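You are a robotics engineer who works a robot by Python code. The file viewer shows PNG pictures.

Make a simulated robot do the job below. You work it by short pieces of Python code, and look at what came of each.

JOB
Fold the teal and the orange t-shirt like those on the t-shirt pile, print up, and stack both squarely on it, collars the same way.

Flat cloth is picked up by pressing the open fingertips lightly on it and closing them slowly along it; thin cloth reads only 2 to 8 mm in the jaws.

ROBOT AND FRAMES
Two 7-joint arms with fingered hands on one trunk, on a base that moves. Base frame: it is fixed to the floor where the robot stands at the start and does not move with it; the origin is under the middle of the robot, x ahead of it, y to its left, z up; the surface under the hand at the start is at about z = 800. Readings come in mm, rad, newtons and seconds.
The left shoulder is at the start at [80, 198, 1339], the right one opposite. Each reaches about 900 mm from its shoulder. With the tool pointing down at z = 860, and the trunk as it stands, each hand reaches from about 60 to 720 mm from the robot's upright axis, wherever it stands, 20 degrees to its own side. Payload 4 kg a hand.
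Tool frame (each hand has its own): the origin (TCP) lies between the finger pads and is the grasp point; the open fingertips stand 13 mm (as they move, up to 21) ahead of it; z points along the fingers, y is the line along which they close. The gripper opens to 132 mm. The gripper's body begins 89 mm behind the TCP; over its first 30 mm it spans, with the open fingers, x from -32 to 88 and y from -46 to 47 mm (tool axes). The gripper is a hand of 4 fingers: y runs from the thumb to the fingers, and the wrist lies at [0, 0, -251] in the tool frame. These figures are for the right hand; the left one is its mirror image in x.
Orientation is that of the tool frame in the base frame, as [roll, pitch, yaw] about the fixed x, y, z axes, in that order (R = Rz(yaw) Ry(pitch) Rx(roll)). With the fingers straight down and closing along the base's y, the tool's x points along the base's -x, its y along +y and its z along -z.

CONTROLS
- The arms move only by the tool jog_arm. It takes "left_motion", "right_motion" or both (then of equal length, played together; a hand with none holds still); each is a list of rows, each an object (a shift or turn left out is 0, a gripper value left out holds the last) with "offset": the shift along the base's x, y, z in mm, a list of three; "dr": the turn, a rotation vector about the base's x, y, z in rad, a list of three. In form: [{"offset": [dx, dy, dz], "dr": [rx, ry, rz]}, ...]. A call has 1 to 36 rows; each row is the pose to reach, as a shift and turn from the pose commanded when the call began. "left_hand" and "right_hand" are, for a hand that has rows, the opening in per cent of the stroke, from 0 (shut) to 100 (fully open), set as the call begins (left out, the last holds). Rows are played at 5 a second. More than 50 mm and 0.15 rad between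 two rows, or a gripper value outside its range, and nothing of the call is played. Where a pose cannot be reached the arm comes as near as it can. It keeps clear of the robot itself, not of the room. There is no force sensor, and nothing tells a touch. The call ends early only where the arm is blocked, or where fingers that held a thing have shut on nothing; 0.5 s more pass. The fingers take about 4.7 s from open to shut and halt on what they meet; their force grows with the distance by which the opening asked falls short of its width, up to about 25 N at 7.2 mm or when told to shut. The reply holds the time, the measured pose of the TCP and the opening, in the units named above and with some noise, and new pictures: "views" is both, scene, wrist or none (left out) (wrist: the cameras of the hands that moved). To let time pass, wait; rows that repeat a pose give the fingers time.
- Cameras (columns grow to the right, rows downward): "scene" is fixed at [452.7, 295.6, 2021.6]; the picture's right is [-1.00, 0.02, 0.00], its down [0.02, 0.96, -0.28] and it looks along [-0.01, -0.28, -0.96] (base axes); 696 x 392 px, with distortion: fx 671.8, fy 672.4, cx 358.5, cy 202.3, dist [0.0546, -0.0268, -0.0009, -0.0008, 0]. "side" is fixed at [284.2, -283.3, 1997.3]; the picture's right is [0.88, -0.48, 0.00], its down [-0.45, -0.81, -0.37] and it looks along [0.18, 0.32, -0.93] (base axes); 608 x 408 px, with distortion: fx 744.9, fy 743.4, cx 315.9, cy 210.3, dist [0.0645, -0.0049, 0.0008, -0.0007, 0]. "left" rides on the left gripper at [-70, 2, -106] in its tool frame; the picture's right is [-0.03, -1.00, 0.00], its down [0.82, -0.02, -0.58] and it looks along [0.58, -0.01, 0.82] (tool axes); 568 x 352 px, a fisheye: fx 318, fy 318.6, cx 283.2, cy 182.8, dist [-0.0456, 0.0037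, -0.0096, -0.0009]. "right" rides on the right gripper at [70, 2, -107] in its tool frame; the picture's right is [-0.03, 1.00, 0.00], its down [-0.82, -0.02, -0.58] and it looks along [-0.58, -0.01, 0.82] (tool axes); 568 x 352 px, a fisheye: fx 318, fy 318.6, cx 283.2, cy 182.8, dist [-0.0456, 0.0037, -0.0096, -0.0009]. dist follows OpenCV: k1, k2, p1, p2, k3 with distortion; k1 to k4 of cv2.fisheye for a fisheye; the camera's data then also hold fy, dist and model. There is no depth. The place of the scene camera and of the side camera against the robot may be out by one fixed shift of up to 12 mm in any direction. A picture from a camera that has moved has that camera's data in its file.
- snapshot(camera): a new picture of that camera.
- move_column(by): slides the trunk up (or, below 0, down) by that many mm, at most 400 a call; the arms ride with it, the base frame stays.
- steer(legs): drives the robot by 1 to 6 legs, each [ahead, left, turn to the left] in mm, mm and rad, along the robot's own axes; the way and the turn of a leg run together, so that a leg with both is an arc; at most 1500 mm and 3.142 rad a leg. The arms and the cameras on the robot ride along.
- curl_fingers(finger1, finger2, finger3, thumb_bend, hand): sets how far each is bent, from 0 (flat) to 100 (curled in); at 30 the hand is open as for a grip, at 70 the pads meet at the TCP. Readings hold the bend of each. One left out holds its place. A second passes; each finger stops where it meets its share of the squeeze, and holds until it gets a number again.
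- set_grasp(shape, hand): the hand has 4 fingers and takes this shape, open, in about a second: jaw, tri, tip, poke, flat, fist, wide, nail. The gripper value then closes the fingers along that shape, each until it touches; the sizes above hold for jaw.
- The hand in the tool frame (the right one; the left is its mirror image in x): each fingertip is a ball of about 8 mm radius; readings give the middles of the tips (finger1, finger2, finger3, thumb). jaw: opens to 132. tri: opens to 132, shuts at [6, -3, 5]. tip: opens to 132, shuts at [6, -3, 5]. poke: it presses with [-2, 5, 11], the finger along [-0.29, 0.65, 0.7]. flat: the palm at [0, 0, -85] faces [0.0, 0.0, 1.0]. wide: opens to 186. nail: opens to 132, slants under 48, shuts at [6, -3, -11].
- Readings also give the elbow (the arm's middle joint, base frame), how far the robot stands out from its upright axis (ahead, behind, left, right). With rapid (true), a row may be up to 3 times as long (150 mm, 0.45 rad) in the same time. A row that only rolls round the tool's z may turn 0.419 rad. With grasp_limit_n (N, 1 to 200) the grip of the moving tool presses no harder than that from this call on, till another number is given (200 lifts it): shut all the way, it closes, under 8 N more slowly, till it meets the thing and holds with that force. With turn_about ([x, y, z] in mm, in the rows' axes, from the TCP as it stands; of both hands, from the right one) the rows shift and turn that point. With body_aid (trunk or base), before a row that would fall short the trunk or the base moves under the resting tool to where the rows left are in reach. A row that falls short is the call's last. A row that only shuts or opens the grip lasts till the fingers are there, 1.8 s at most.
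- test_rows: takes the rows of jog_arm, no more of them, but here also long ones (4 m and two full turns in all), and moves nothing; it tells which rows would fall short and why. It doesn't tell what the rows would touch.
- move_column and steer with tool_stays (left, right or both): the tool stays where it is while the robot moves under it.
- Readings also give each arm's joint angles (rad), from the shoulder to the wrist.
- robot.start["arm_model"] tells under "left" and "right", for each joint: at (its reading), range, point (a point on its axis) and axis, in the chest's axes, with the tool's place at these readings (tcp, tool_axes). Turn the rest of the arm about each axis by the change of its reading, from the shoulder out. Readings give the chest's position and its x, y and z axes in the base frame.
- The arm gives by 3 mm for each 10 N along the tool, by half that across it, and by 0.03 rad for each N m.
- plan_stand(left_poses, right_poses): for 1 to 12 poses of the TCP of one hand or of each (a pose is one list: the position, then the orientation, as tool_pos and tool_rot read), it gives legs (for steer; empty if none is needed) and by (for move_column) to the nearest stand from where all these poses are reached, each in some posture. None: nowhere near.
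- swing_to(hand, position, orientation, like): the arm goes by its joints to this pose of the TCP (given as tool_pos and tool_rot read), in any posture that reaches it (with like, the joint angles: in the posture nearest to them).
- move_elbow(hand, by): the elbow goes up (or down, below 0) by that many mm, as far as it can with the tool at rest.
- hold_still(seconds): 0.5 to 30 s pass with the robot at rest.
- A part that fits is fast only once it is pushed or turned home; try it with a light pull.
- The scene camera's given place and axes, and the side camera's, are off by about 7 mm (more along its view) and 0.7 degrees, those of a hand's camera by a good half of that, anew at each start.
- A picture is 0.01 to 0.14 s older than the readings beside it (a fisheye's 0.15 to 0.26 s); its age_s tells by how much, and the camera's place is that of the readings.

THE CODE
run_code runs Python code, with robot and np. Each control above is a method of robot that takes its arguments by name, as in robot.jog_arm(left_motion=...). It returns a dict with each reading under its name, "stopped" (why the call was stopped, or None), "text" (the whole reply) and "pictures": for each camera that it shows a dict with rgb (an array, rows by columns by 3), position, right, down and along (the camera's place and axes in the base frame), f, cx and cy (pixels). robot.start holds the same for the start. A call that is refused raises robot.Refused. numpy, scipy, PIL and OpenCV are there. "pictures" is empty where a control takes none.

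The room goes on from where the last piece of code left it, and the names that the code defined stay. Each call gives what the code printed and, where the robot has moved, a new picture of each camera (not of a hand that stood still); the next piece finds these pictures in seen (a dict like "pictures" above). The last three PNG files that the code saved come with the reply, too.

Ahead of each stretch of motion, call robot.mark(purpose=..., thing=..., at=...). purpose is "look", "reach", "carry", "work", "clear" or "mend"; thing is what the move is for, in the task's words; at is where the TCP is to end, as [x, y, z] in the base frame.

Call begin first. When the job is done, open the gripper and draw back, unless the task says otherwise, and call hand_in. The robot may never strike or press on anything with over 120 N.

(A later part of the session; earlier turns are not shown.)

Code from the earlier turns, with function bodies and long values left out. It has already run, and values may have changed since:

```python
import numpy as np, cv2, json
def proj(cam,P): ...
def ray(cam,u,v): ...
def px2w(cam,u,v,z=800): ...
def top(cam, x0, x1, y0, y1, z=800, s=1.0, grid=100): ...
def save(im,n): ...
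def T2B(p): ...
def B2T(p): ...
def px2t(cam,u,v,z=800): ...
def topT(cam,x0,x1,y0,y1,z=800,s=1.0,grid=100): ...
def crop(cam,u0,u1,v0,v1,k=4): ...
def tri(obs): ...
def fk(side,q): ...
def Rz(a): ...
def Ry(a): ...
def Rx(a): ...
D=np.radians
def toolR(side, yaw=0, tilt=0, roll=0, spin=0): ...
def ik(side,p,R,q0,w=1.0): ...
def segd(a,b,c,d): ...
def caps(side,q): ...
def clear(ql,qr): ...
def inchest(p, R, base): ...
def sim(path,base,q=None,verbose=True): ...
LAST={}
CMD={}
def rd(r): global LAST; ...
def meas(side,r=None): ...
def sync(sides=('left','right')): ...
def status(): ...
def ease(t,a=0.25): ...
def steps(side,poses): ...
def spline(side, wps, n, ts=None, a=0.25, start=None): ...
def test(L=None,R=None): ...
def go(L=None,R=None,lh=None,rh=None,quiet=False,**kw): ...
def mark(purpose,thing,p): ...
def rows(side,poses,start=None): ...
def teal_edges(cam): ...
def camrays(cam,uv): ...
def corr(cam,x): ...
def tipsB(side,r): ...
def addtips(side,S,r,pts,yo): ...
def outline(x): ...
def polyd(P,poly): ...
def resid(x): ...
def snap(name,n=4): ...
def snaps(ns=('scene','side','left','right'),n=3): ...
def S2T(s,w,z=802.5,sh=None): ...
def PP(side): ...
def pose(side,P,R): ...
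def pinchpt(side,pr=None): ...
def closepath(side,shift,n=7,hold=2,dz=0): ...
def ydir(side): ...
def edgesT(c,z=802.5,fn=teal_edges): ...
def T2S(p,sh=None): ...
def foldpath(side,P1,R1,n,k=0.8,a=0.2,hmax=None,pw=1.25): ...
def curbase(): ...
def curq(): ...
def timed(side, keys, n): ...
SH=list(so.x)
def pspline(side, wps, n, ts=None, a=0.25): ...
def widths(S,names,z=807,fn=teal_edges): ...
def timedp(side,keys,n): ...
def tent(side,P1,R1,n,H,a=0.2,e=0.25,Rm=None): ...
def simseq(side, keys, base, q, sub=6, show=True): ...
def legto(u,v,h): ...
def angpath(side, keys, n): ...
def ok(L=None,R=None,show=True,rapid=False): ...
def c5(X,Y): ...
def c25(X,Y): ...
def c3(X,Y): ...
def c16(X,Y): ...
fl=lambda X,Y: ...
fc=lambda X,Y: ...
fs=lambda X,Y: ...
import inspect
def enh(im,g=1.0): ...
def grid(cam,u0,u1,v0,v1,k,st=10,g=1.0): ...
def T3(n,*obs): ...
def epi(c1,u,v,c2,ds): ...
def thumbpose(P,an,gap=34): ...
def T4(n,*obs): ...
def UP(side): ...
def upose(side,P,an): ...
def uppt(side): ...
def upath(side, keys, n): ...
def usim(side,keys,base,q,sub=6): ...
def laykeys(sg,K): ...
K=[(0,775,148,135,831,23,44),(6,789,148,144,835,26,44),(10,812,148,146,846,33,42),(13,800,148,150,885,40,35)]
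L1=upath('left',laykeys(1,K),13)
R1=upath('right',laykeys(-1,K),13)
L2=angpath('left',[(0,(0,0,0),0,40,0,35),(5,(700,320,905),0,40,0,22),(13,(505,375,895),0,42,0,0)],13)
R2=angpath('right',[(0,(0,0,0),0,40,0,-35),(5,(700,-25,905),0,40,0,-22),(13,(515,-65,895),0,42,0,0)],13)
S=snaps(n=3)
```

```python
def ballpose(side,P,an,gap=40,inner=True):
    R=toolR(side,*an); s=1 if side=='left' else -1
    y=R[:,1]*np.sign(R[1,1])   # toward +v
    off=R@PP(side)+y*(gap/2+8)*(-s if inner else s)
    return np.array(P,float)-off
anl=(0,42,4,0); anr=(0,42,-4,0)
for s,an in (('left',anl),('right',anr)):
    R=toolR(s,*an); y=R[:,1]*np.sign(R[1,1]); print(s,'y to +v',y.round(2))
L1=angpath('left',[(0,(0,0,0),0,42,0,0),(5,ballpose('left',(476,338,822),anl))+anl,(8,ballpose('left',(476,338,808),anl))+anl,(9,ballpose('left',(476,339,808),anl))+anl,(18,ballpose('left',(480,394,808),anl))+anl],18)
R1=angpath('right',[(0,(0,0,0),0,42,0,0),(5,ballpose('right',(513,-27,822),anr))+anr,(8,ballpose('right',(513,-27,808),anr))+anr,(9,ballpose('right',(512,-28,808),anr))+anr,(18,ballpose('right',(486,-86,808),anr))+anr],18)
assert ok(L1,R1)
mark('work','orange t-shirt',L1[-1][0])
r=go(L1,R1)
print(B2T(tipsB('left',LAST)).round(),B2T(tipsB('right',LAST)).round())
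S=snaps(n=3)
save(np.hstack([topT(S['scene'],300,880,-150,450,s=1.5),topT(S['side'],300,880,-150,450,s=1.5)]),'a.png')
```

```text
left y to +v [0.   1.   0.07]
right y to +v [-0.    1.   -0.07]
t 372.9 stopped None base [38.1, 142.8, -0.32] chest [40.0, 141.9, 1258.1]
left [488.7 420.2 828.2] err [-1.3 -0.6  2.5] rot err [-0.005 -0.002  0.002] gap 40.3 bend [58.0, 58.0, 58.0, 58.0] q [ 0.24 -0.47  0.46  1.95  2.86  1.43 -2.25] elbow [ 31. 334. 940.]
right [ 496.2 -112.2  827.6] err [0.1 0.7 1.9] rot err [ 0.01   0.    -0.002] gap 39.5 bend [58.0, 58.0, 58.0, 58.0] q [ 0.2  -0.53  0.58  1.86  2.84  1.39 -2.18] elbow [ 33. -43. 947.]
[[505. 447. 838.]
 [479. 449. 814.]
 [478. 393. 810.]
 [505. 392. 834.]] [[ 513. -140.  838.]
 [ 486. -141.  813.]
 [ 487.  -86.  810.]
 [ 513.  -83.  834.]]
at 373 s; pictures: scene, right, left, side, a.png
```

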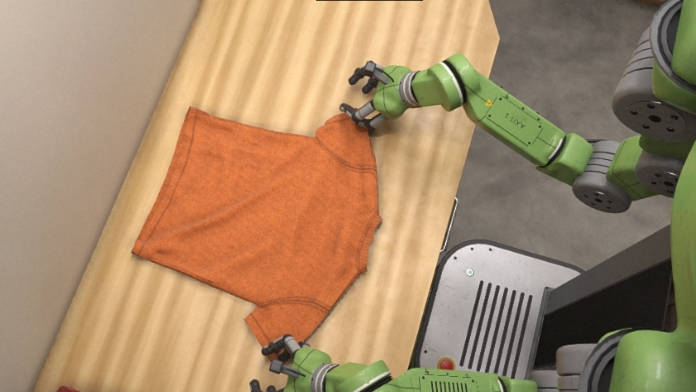

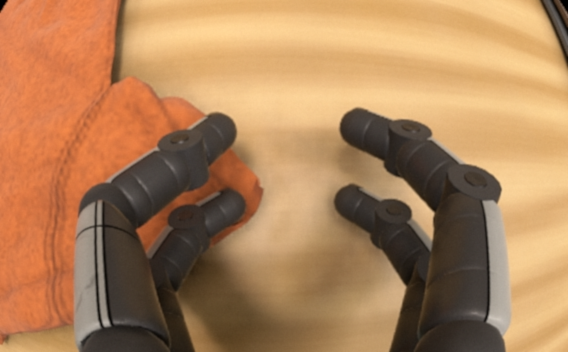

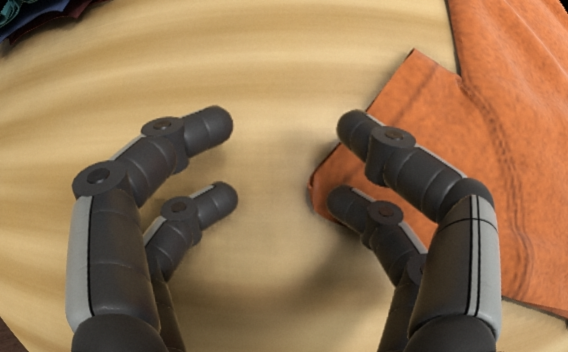

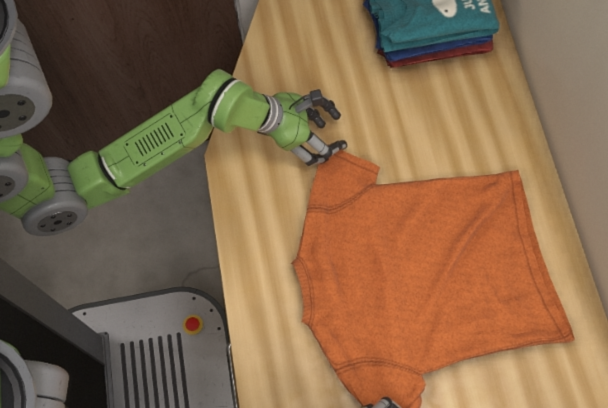

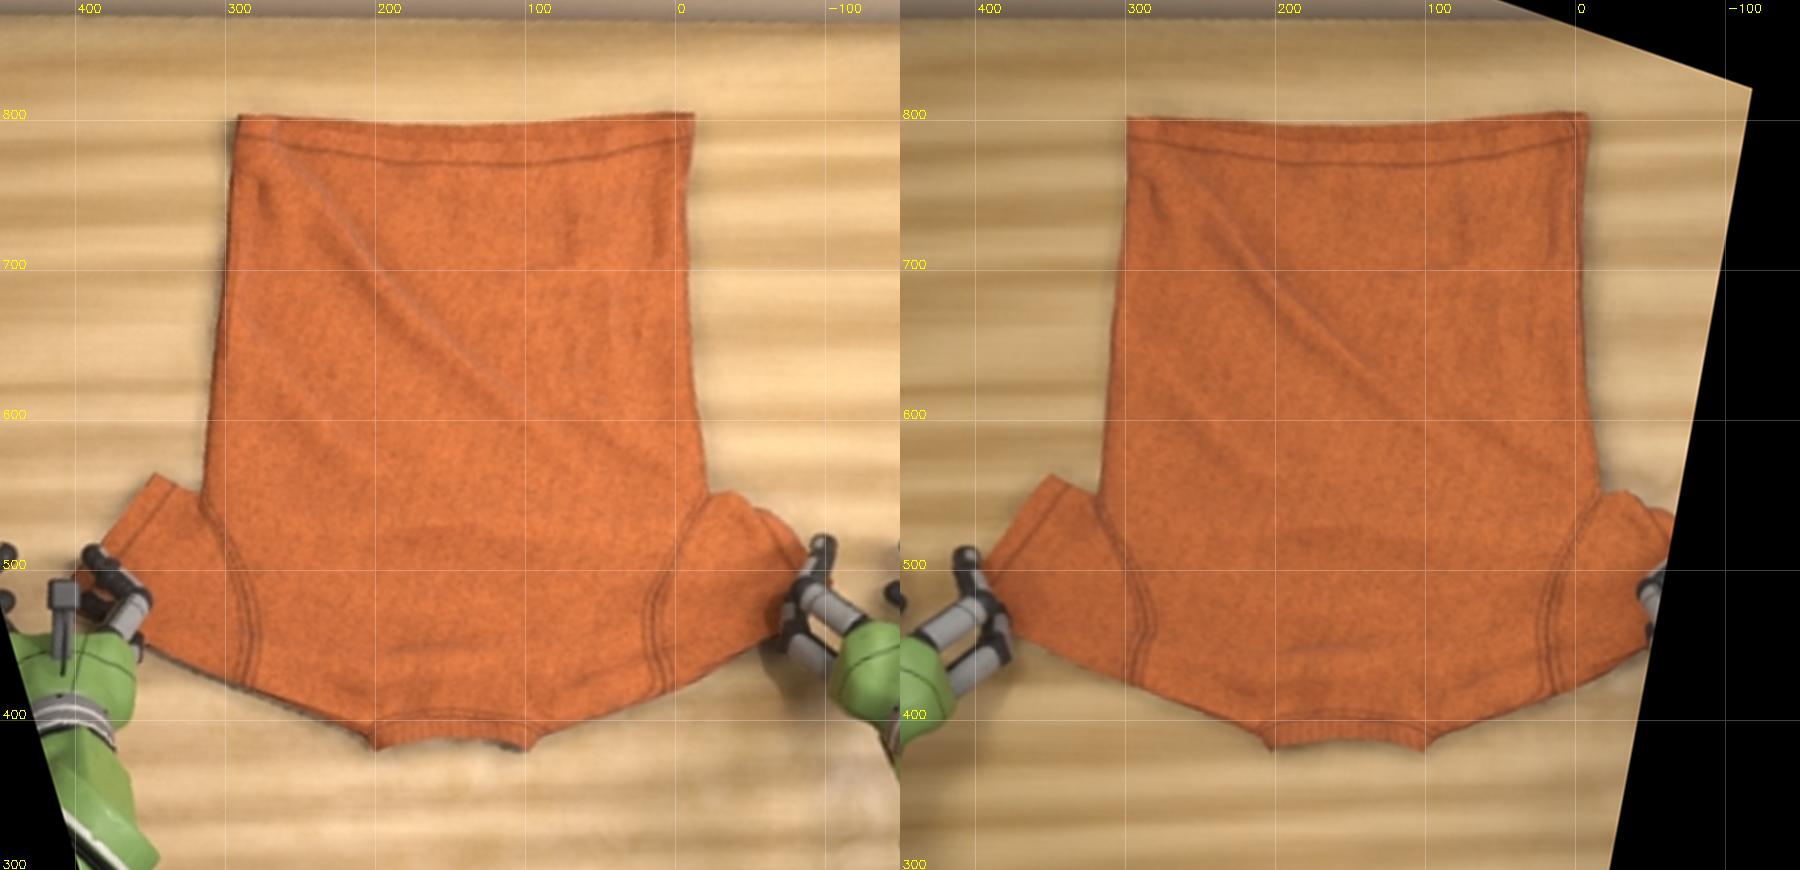

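```python
L1=angpath('left',[(0,(0,0,0))+anl,(3,CMD['left'][0]+[0,-8,3])+anl,(8,CMD['left'][0]+[-5,0,60],0,42,0,0)],8)
R1=angpath('right',[(0,(0,0,0))+anr,(3,CMD['right'][0]+[0,8,3])+anr,(8,CMD['right'][0]+[-5,0,60],0,42,0,0)],8)
assert ok(L1,R1)
mark('clear','orange t-shirt',L1[-1][0])
r=go(L1,R1,quiet=True)
S=snaps(n=4); S0=S
save(np.hstack([topT(S['scene'],340,840,-150,450,s=1.5,z=802,grid=50),topT(S['side'],340,840,-150,450,s=1.5,z=802,grid=50)]),'a.png')
import linecache,re
ks=sorted([k for k in linecache.cache if re.match(r'code\d+$',k)],key=lambda k:int(k[4:]))
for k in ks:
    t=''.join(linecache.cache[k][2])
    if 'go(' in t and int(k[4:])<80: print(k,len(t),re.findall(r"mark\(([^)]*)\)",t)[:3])
```

```text
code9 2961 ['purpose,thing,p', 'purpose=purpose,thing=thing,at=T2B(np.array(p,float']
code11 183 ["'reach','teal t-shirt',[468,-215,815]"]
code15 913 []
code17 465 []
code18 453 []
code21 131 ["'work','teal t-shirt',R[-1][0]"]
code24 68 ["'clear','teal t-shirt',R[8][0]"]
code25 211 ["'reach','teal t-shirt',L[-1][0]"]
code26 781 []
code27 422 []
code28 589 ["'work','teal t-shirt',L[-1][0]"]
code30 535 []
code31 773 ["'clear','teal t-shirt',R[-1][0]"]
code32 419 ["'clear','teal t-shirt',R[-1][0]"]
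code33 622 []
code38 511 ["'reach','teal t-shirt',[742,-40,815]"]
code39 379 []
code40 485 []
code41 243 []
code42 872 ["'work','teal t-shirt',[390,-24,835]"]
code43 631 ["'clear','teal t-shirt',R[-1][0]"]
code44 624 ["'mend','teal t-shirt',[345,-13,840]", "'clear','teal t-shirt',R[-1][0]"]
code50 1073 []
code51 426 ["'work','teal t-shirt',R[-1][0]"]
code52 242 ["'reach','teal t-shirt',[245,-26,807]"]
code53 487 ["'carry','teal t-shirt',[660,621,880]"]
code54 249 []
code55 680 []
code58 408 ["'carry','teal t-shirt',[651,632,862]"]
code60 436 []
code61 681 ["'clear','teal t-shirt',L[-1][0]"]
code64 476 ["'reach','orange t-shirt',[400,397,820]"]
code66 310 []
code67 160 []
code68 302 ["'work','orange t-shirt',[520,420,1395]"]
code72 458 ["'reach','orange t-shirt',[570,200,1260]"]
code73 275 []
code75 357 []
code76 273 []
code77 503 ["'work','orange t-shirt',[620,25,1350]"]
at 376 s; pictures: scene, right, left, side, a.png
```

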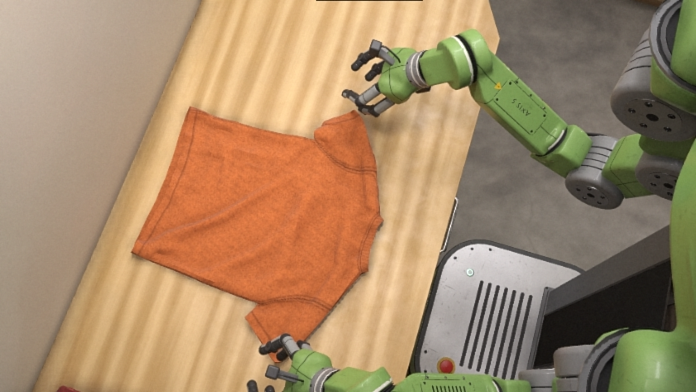

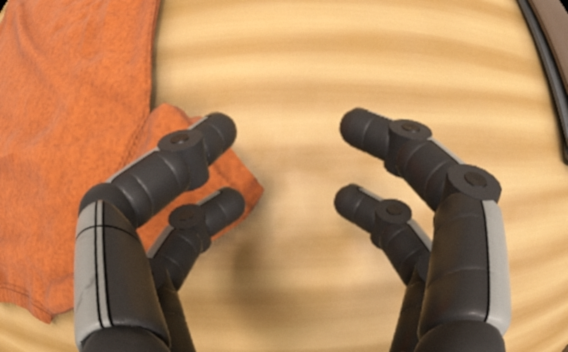

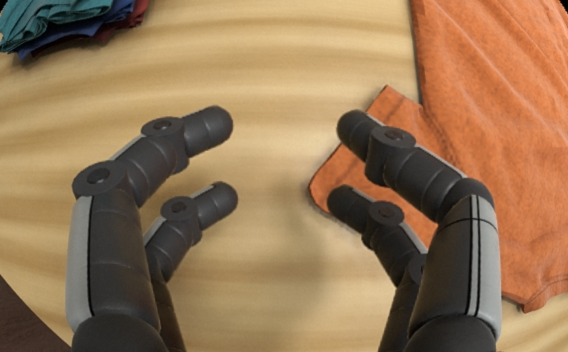

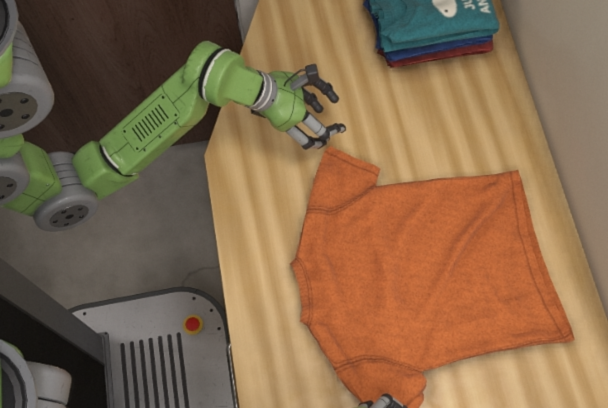

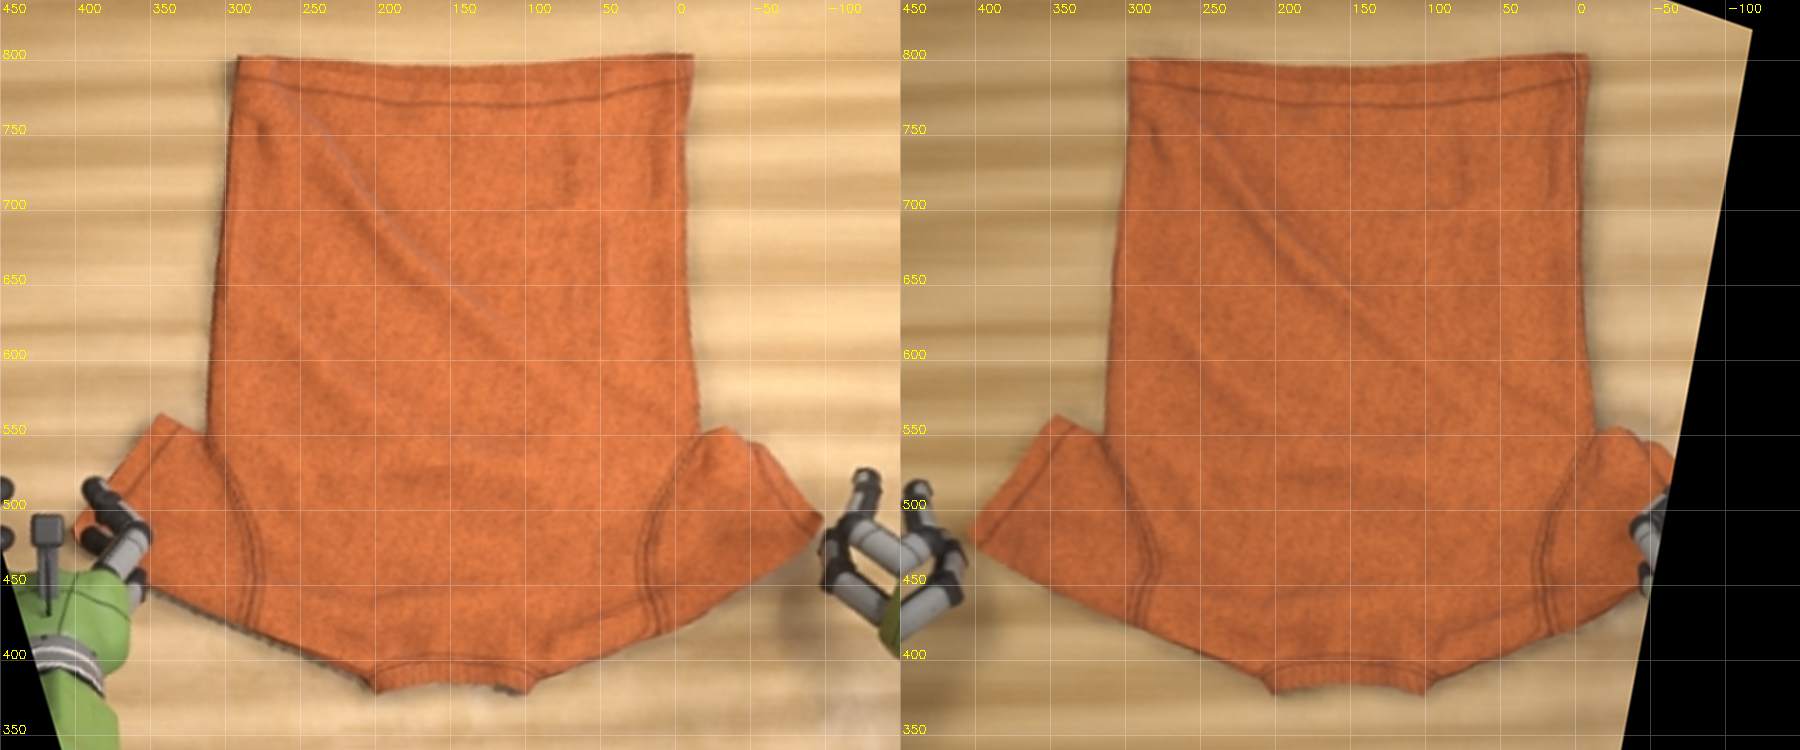

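```python
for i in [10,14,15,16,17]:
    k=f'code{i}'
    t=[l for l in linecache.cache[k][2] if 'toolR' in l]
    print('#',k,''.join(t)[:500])
SHT=list(SH); SH=[378.,151.5,D(-1.0)]
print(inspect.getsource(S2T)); print(S2T(403,-126,809),S2T(120,-210,809))
def psim(side,keys,base,q,sub=5):
    return simseq(side,[(pose(side,k[0],toolR(side,*k[1:]))[0].round(),)+tuple(k[1:]) for k in keys],base,q,sub)
for ch in (1160,1120):
    b=(-9,147.5,0.2,ch); print(ch)
    for yaw,tilt in [(-8,42),(-16,45)]:
        psim('left',[((480,420,870),0,42,0,0),((650,200,900),-5,42,0,0),(S2T(403,-126,809),yaw,tilt,0,0),(S2T(403,-54,817),-5,40,0,0)],b,curq()['left'])
    psim('right',[((480,-110,870),0,42,0,0),(S2T(120,-210,809),0,42,0,0),(S2T(120,14,820),5,44,18,0)],b,curq()['right'])
```

```text
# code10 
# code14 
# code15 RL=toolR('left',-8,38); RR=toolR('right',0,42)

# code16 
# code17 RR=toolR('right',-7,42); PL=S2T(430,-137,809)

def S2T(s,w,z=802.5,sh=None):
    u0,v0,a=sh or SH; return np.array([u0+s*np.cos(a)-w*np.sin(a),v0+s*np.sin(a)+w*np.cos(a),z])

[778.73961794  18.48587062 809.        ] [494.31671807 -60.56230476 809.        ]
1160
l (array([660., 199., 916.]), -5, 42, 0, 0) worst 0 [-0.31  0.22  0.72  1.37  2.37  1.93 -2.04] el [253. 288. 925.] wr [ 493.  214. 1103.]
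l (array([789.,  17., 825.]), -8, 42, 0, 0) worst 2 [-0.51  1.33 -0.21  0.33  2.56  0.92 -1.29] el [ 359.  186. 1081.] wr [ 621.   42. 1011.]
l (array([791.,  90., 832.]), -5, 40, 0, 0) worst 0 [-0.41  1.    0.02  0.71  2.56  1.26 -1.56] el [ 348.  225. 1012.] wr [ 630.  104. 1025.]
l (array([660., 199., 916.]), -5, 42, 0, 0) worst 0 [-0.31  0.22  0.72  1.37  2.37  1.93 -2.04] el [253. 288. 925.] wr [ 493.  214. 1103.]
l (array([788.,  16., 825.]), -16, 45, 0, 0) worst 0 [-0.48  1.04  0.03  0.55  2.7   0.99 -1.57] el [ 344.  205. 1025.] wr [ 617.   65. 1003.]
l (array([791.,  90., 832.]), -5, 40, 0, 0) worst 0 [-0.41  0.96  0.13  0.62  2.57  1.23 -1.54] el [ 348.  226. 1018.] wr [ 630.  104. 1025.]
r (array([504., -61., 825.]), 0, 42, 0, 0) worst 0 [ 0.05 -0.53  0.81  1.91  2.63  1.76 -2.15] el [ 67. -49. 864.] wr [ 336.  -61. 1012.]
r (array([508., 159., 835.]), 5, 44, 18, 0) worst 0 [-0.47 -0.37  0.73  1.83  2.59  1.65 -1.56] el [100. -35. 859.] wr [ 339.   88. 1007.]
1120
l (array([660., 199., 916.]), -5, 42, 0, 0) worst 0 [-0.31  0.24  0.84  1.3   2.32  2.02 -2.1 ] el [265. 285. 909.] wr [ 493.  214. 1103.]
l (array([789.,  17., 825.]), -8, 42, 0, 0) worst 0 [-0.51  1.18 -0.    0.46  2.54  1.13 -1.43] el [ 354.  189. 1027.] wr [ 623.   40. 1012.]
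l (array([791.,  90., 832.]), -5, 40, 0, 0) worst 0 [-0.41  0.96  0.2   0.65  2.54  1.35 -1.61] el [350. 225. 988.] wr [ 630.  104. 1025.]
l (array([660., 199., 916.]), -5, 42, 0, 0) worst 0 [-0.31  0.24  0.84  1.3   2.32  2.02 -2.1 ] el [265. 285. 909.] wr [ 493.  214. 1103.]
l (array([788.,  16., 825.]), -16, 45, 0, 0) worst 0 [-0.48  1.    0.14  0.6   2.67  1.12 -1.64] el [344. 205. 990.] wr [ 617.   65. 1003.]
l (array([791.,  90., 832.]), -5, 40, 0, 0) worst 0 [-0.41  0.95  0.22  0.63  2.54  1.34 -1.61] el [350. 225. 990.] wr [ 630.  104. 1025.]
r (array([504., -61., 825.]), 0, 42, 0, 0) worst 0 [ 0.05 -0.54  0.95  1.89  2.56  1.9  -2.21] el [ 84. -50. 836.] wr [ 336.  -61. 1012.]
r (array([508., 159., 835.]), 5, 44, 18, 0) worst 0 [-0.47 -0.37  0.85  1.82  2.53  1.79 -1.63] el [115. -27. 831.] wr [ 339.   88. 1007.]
at 376 s; pictures: none, as the robot has not moved
```

```python
PLh=S2T(402,-127,809); PRs=S2T(120,-211,809)
mark('reach','orange t-shirt',PLh)
r=rd(robot.move_column(by=-100,tool_stays='both')); sync(); status()
RLf=toolR('left',-12,43); RRn=toolR('right',-6,42)
L1=timedp('left',[(7,((640,250,890),toolR('left',-6,42))),(15,(PLh+[-6,4,45],RLf)),(18,(PLh+[0,0,22],RLf))],18)
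R1=timedp('right',[(10,(PRs+[0,0,40],RRn)),(18,(PRs+[0,0,22],RRn))],18)
assert ok(L1,R1)
r=go(L1,R1,lh=23,rh=29)
S=snaps(n=2)
def tipmark(im,side,x0,x1,y0,y1,s):
    im=im.copy()
    for p in B2T(tipsB(side,LAST))[1:3]:
        cv2.circle(im,(int((y1-p[1])*s),int((x1-p[0])*s)),int(8*s),(0,255,0),1)
    return im
a=(700,860,-70,90); b=(420,580,-140,20)
save(np.hstack([tipmark(topT(S['left'],*a,s=4,z=802.5,grid=20),'left',*a,4),tipmark(topT(S['right'],*b,s=4,z=802.5,grid=20),'right',*b,4)]),'a.png')
print(B2T(tipsB('left',LAST)).round(),B2T(tipsB('right',LAST)).round())
```

```text
t 377.7 stopped None base [38.1, 142.8, -0.32] chest [41.0, 141.4, 1168.4]
left [485.7 421.1 886. ] err [0. 0. 0.] rot err [0. 0. 0.] gap 40.7 bend [58.0, 58.0, 58.0, 58.0] q [ 0.3  -0.34  0.67  2.12  2.6   2.14 -2.5 ] elbow [102. 354. 863.]
right [ 491.6 -112.9  886.2] err [0. 0. 0.] rot err [0. 0. 0.] gap 39.1 bend [58.0, 58.0, 58.0, 58.0] q [ 0.25 -0.45  0.83  2.01  2.61  2.06 -2.43] elbow [ 95. -56. 875.]
t 382.5 stopped None base [38.2, 142.8, -0.32] chest [41.9, 139.8, 1168.6]
left [787.   15.7 847.2] err [-0.3  0.2  0.3] rot err [-0.005  0.005 -0.   ] gap 29.4 bend [60.0, 61.0, 61.0, 61.0] q [-0.49  1.07 -0.    0.6   2.61  1.12 -1.53] elbow [ 347.  198. 1039.]
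right [504.4 -63.3 846.5] err [ 0.1 -0.7 -0.3] rot err [0.005 0.002 0.002] gap 38.4 bend [58.0, 58.0, 58.0, 58.0] q [-0.01 -0.44  0.71  2.01  2.47  1.88 -2.08] elbow [ 79. -50. 864.]
[[809.  36. 855.]
 [782.  41. 831.]
 [773.  -4. 832.]
 [799. -11. 856.]] [[518. -92. 855.]
 [492. -89. 830.]
 [497. -35. 831.]
 [524. -37. 855.]]
at 383 s; pictures: scene, right, left, side, a.png
```

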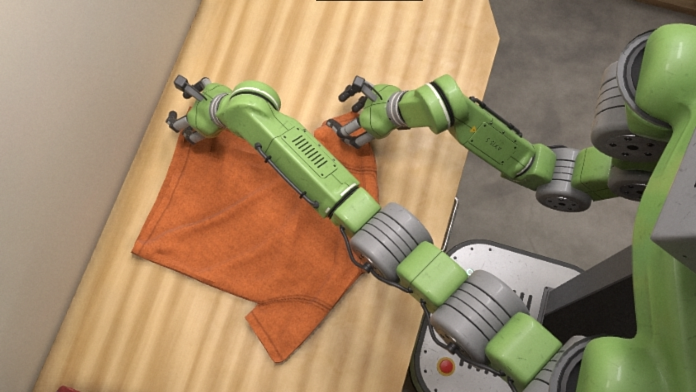

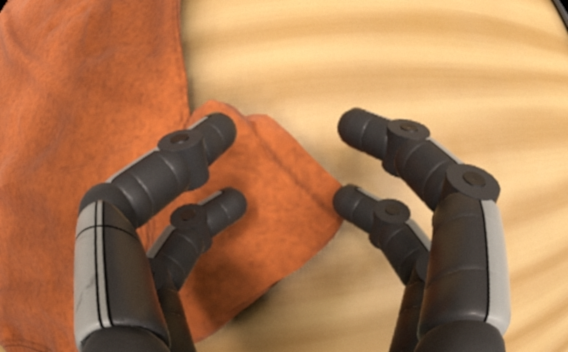

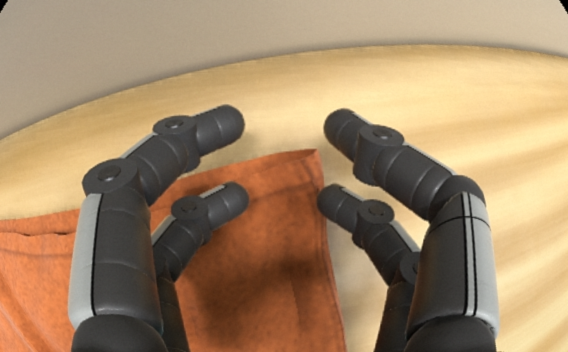

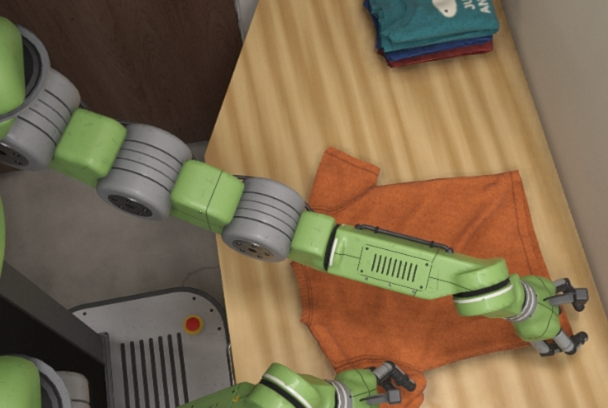

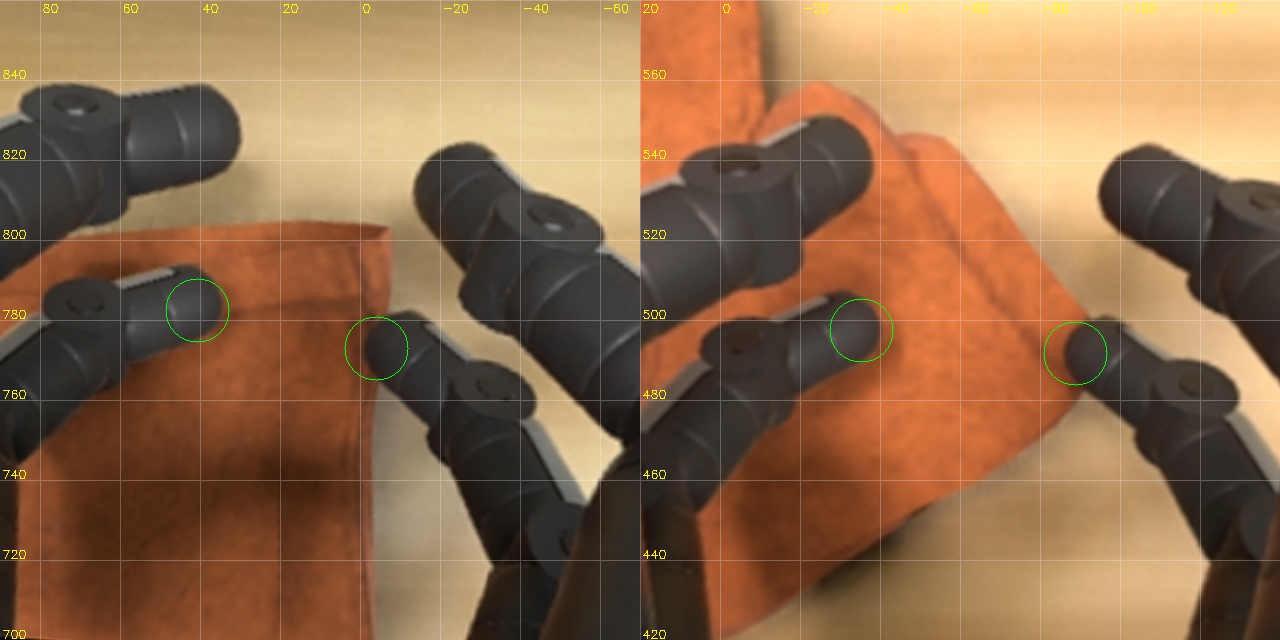

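```python
PLh=PLh+[4,3,0]
L1=pspline('left',[(PLh,RLf)],4,a=0.3); R1=pspline('right',[(PRs,RRn)],4,a=0.3)
assert ok(L1,R1)
r=go(L1,R1,quiet=True)
print(B2T(tipsB('left',LAST)).round(1)[1:3],B2T(tipsB('right',LAST)).round(1)[1:3])
r=go(closepath('left',12*ydir('left'),n=6,hold=3),closepath('right',16*ydir('right')),lh=0,rh=0)
S=snaps(n=2)
save(np.hstack([crop(S['left'],140,430,60,330,3),crop(S['right'],140,430,60,330,3)]),'a.png')
for s in ['left','right']: print(s,T2S(pinchpt(s)))
```

```text
[[786.1  42.  811.2]
 [776.7  -1.8 811.2]] [[491.  -89.3 810. ]
 [496.8 -35.7 810.8]]
t 386.1 stopped None base [38.1, 142.8, -0.32] chest [40.7, 140.7, 1168.6]
left [793.3  30.  827.8] err [-0.5 -0.2  2.9] rot err [-0.005  0.001 -0.007] gap 0.0 bend [70.0, 70.0, 70.0, 70.0] q [-0.47  1.09 -0.04  0.56  2.65  1.03 -1.52] elbow [ 351.  205. 1037.]
right [505.5 -47.  827.5] err [-0.4 -0.3  2.7] rot err [ 0.005 -0.002  0.004] gap 0.0 bend [70.0, 69.0, 70.0, 70.0] q [-0.07 -0.44  0.65  2.    2.47  1.79 -1.99] elbow [ 72. -51. 860.]
left [ 407.73395304 -112.35902561]
right [ 121.00881284 -195.35458906]
at 392 s; pictures: scene, right, left, side, a.png
```

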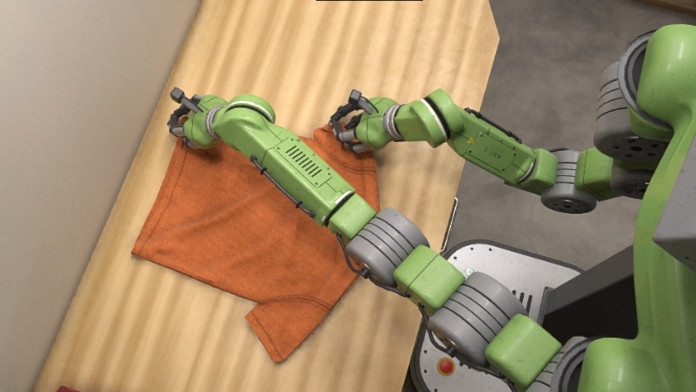

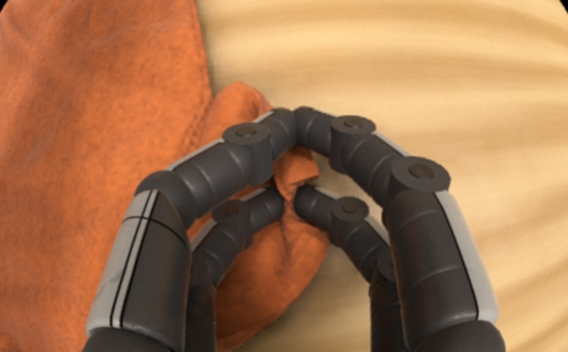

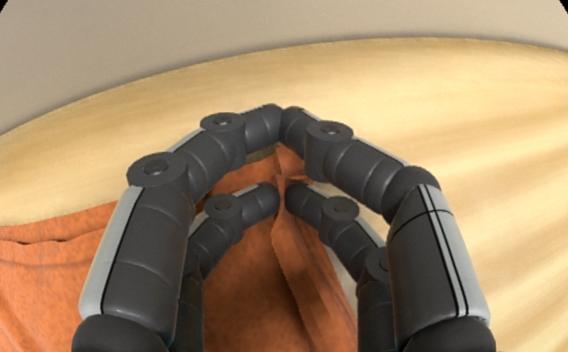

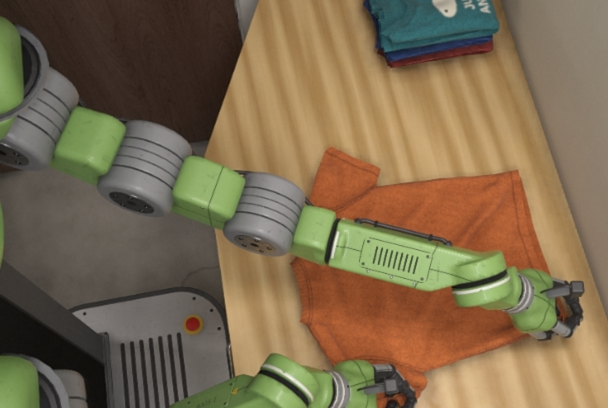

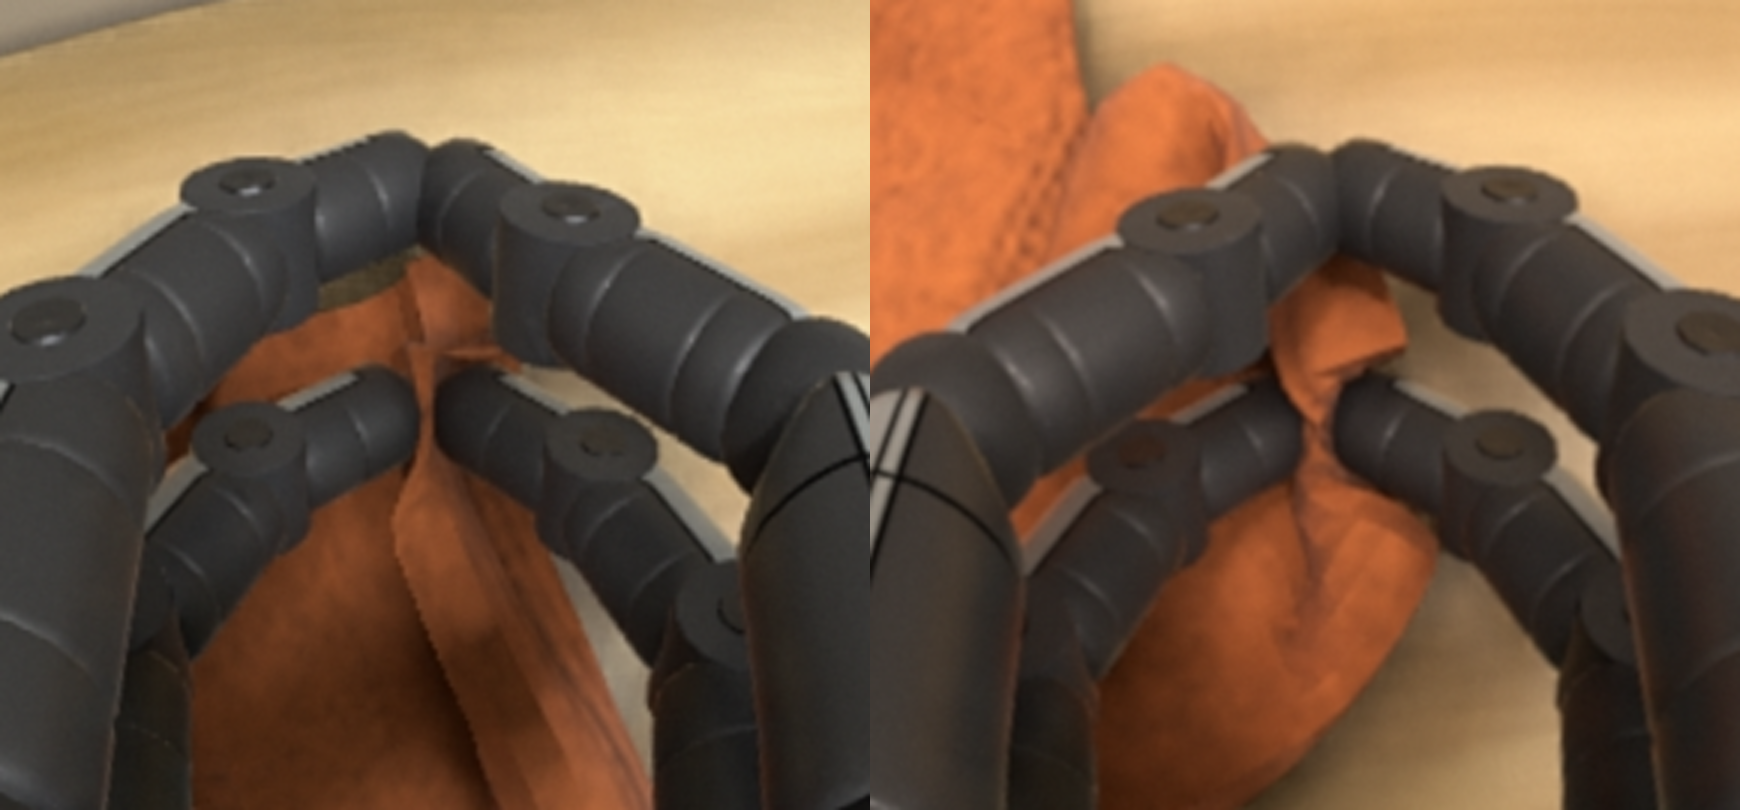

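```python
L1=foldpath('left',S2T(407,-52,817),toolR('left',-5,39),18,hmax=23)
R1=foldpath('right',S2T(121,16,820),toolR('right',4,44,16),18,hmax=80)
assert ok(L1,R1)
mark('work','orange t-shirt',R1[-1][0])
r=go(L1,R1)
S=snaps(n=2)
save(np.hstack([topT(S['scene'],340,840,-50,450,s=1.5,z=805,grid=50),topT(S['side'],340,840,-50,450,s=1.5,z=805,grid=50)]),'a.png')
save(np.hstack([topT(S['left'],640,840,-10,190,s=4,z=805,grid=20),topT(S['right'],420,700,20,220,s=4,z=805,grid=20)[:800]]),'b.png')
```

```text
t 398.6 stopped None base [38.1, 142.8, -0.32] chest [42.1, 140.3, 1168.6]
left [794.6  91.2 832.6] err [-0.3 -0.2  0.4] rot err [-0.005 -0.001 -0.007] gap 0.0 bend [70.0, 70.0, 69.0, 70.0] q [-0.4   0.98  0.06  0.67  2.58  1.24 -1.57] elbow [ 351.  227. 1023.]
right [509.  161.1 835.4] err [-0.  -0.5 -0.1] rot err [-0.001 -0.004  0.001] gap 0.0 bend [70.0, 70.0, 70.0, 70.0] q [-0.52 -0.28  0.58  1.92  2.5   1.68 -1.55] elbow [104. -33. 857.]
at 405 s; pictures: scene, right, left, side, a.png, b.png
```

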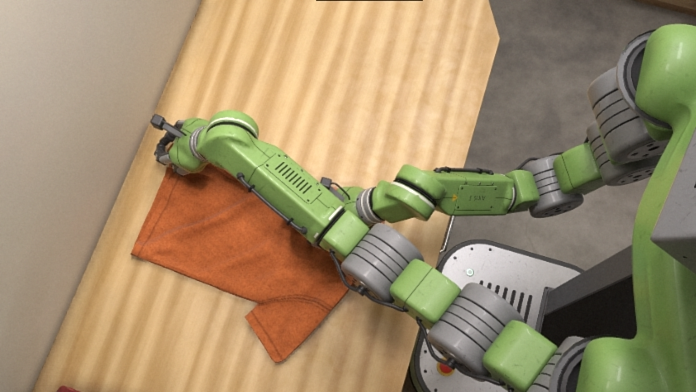

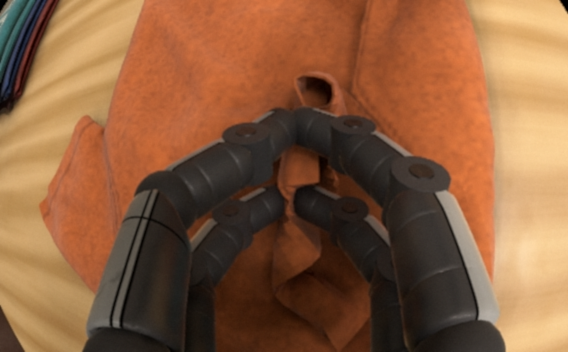

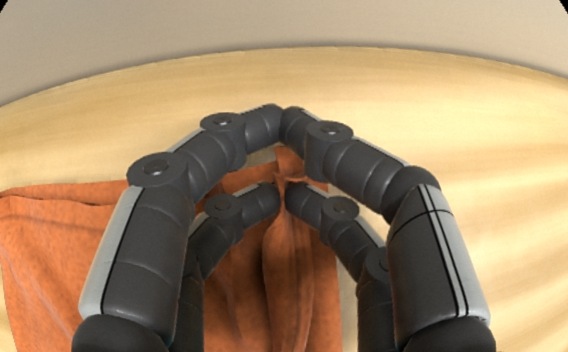

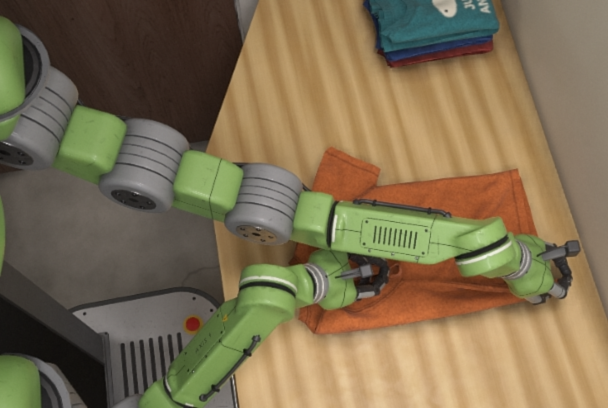

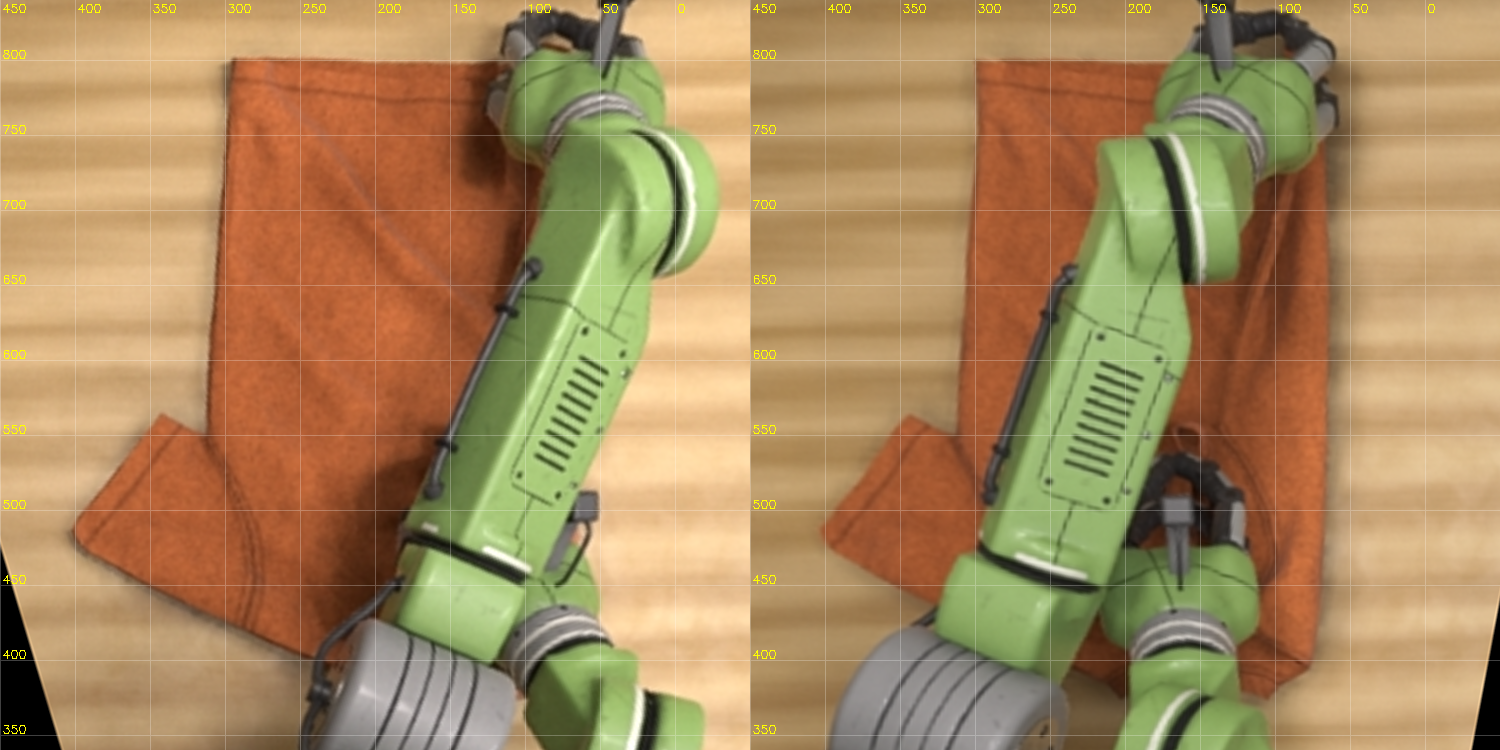

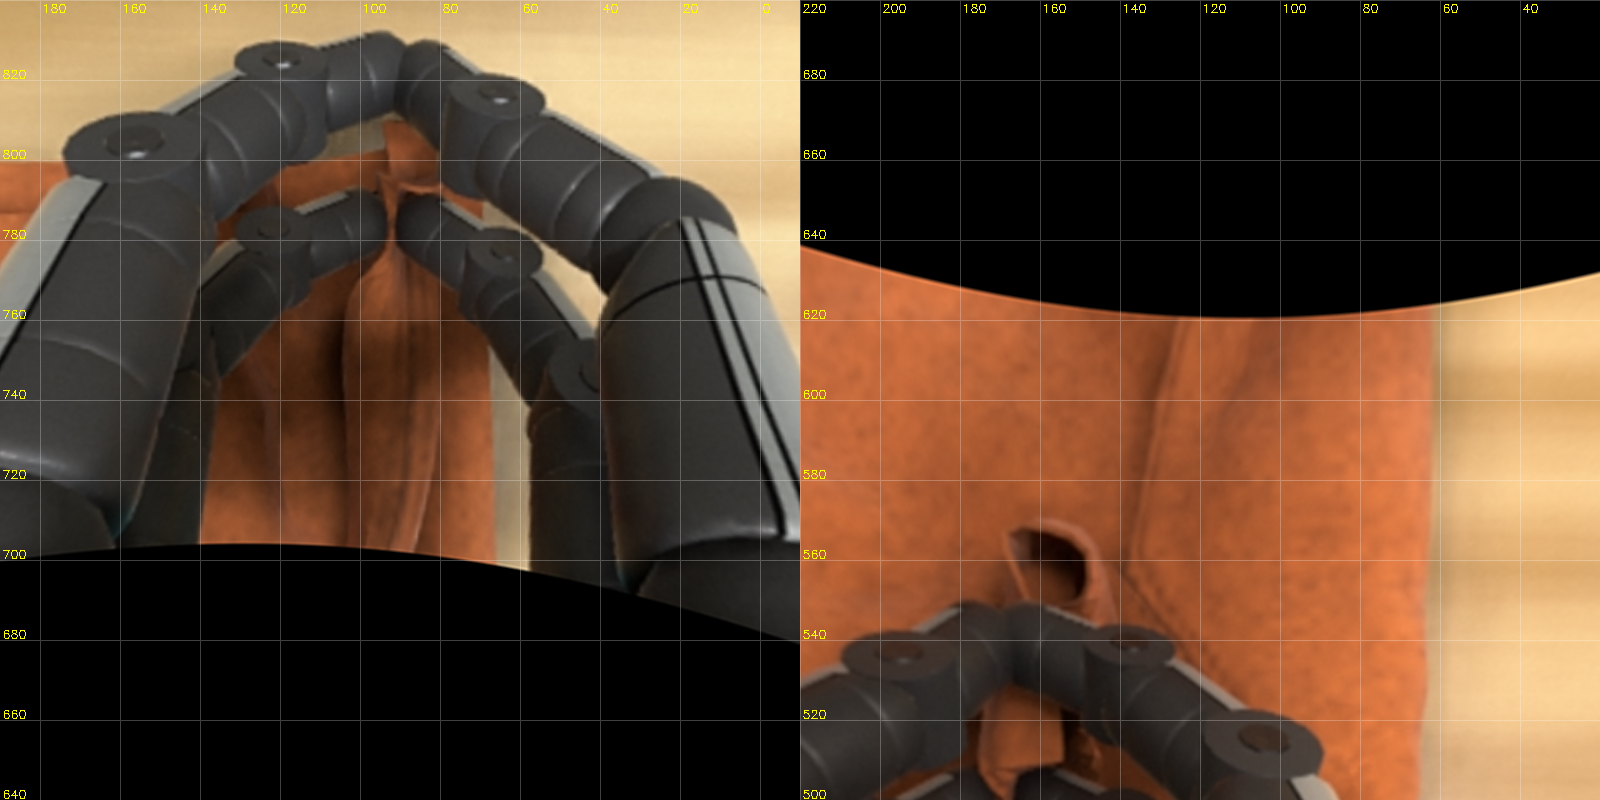

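```python
Rl=CMD['left'][1]; Rr=CMD['right'][1]
L1=timedp('left',[(2,(S2T(407,-49,817),Rl)),(4,(S2T(407,-36,818),Rl)),(8,(S2T(407,-2,821),Rl)),(11,(S2T(402,22,862),Rl)),(14,(S2T(380,75,895),toolR('left',-3,40)))],14)
R1=timedp('right',[(2,(S2T(121,18,821),Rr)),(4,(S2T(121,28,823),Rr)),(8,(S2T(121,55,828),toolR('right',6,44,17))),(11,(S2T(123,62,868),toolR('right',6,44,17))),(14,(S2T(135,50,895),toolR('right',5,43,12)))],14)
assert ok(L1,R1)
mark('clear','orange t-shirt',L1[-1][0])
r=go(L1,R1,lh=16,rh=22)
S=snaps(n=2)
save(np.hstack([topT(S['scene'],340,840,-50,450,s=1.5,z=805,grid=50),topT(S['side'],340,840,-50,450,s=1.5,z=805,grid=50)]),'a.png')
save(np.vstack([crop(S['left'],0,568,0,352,2),crop(S['right'],0,568,0,352,2)]),'b.png')
```

```text
t 411.9 stopped None base [38.2, 142.8, -0.32] chest [42.6, 141.0, 1168.6]
left [769.1 219.8 910.3] err [-0.7  0.5 -0.1] rot err [-0.004  0.003 -0.008] gap 19.9 bend [64.0, 64.0, 63.0, 64.0] q [-0.22  0.63  0.45  1.02  2.54  1.68 -1.94] elbow [329. 290. 985.]
right [524.  196.9 910.6] err [0.1 0.2 0. ] rot err [ 0.003 -0.003  0.007] gap 29.4 bend [61.0, 61.0, 61.0, 61.0] q [-0.6  -0.13  0.77  1.76  2.27  2.01 -1.74] elbow [162.  11. 889.]
at 412 s; pictures: scene, right, left, side, a.png, b.png
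```

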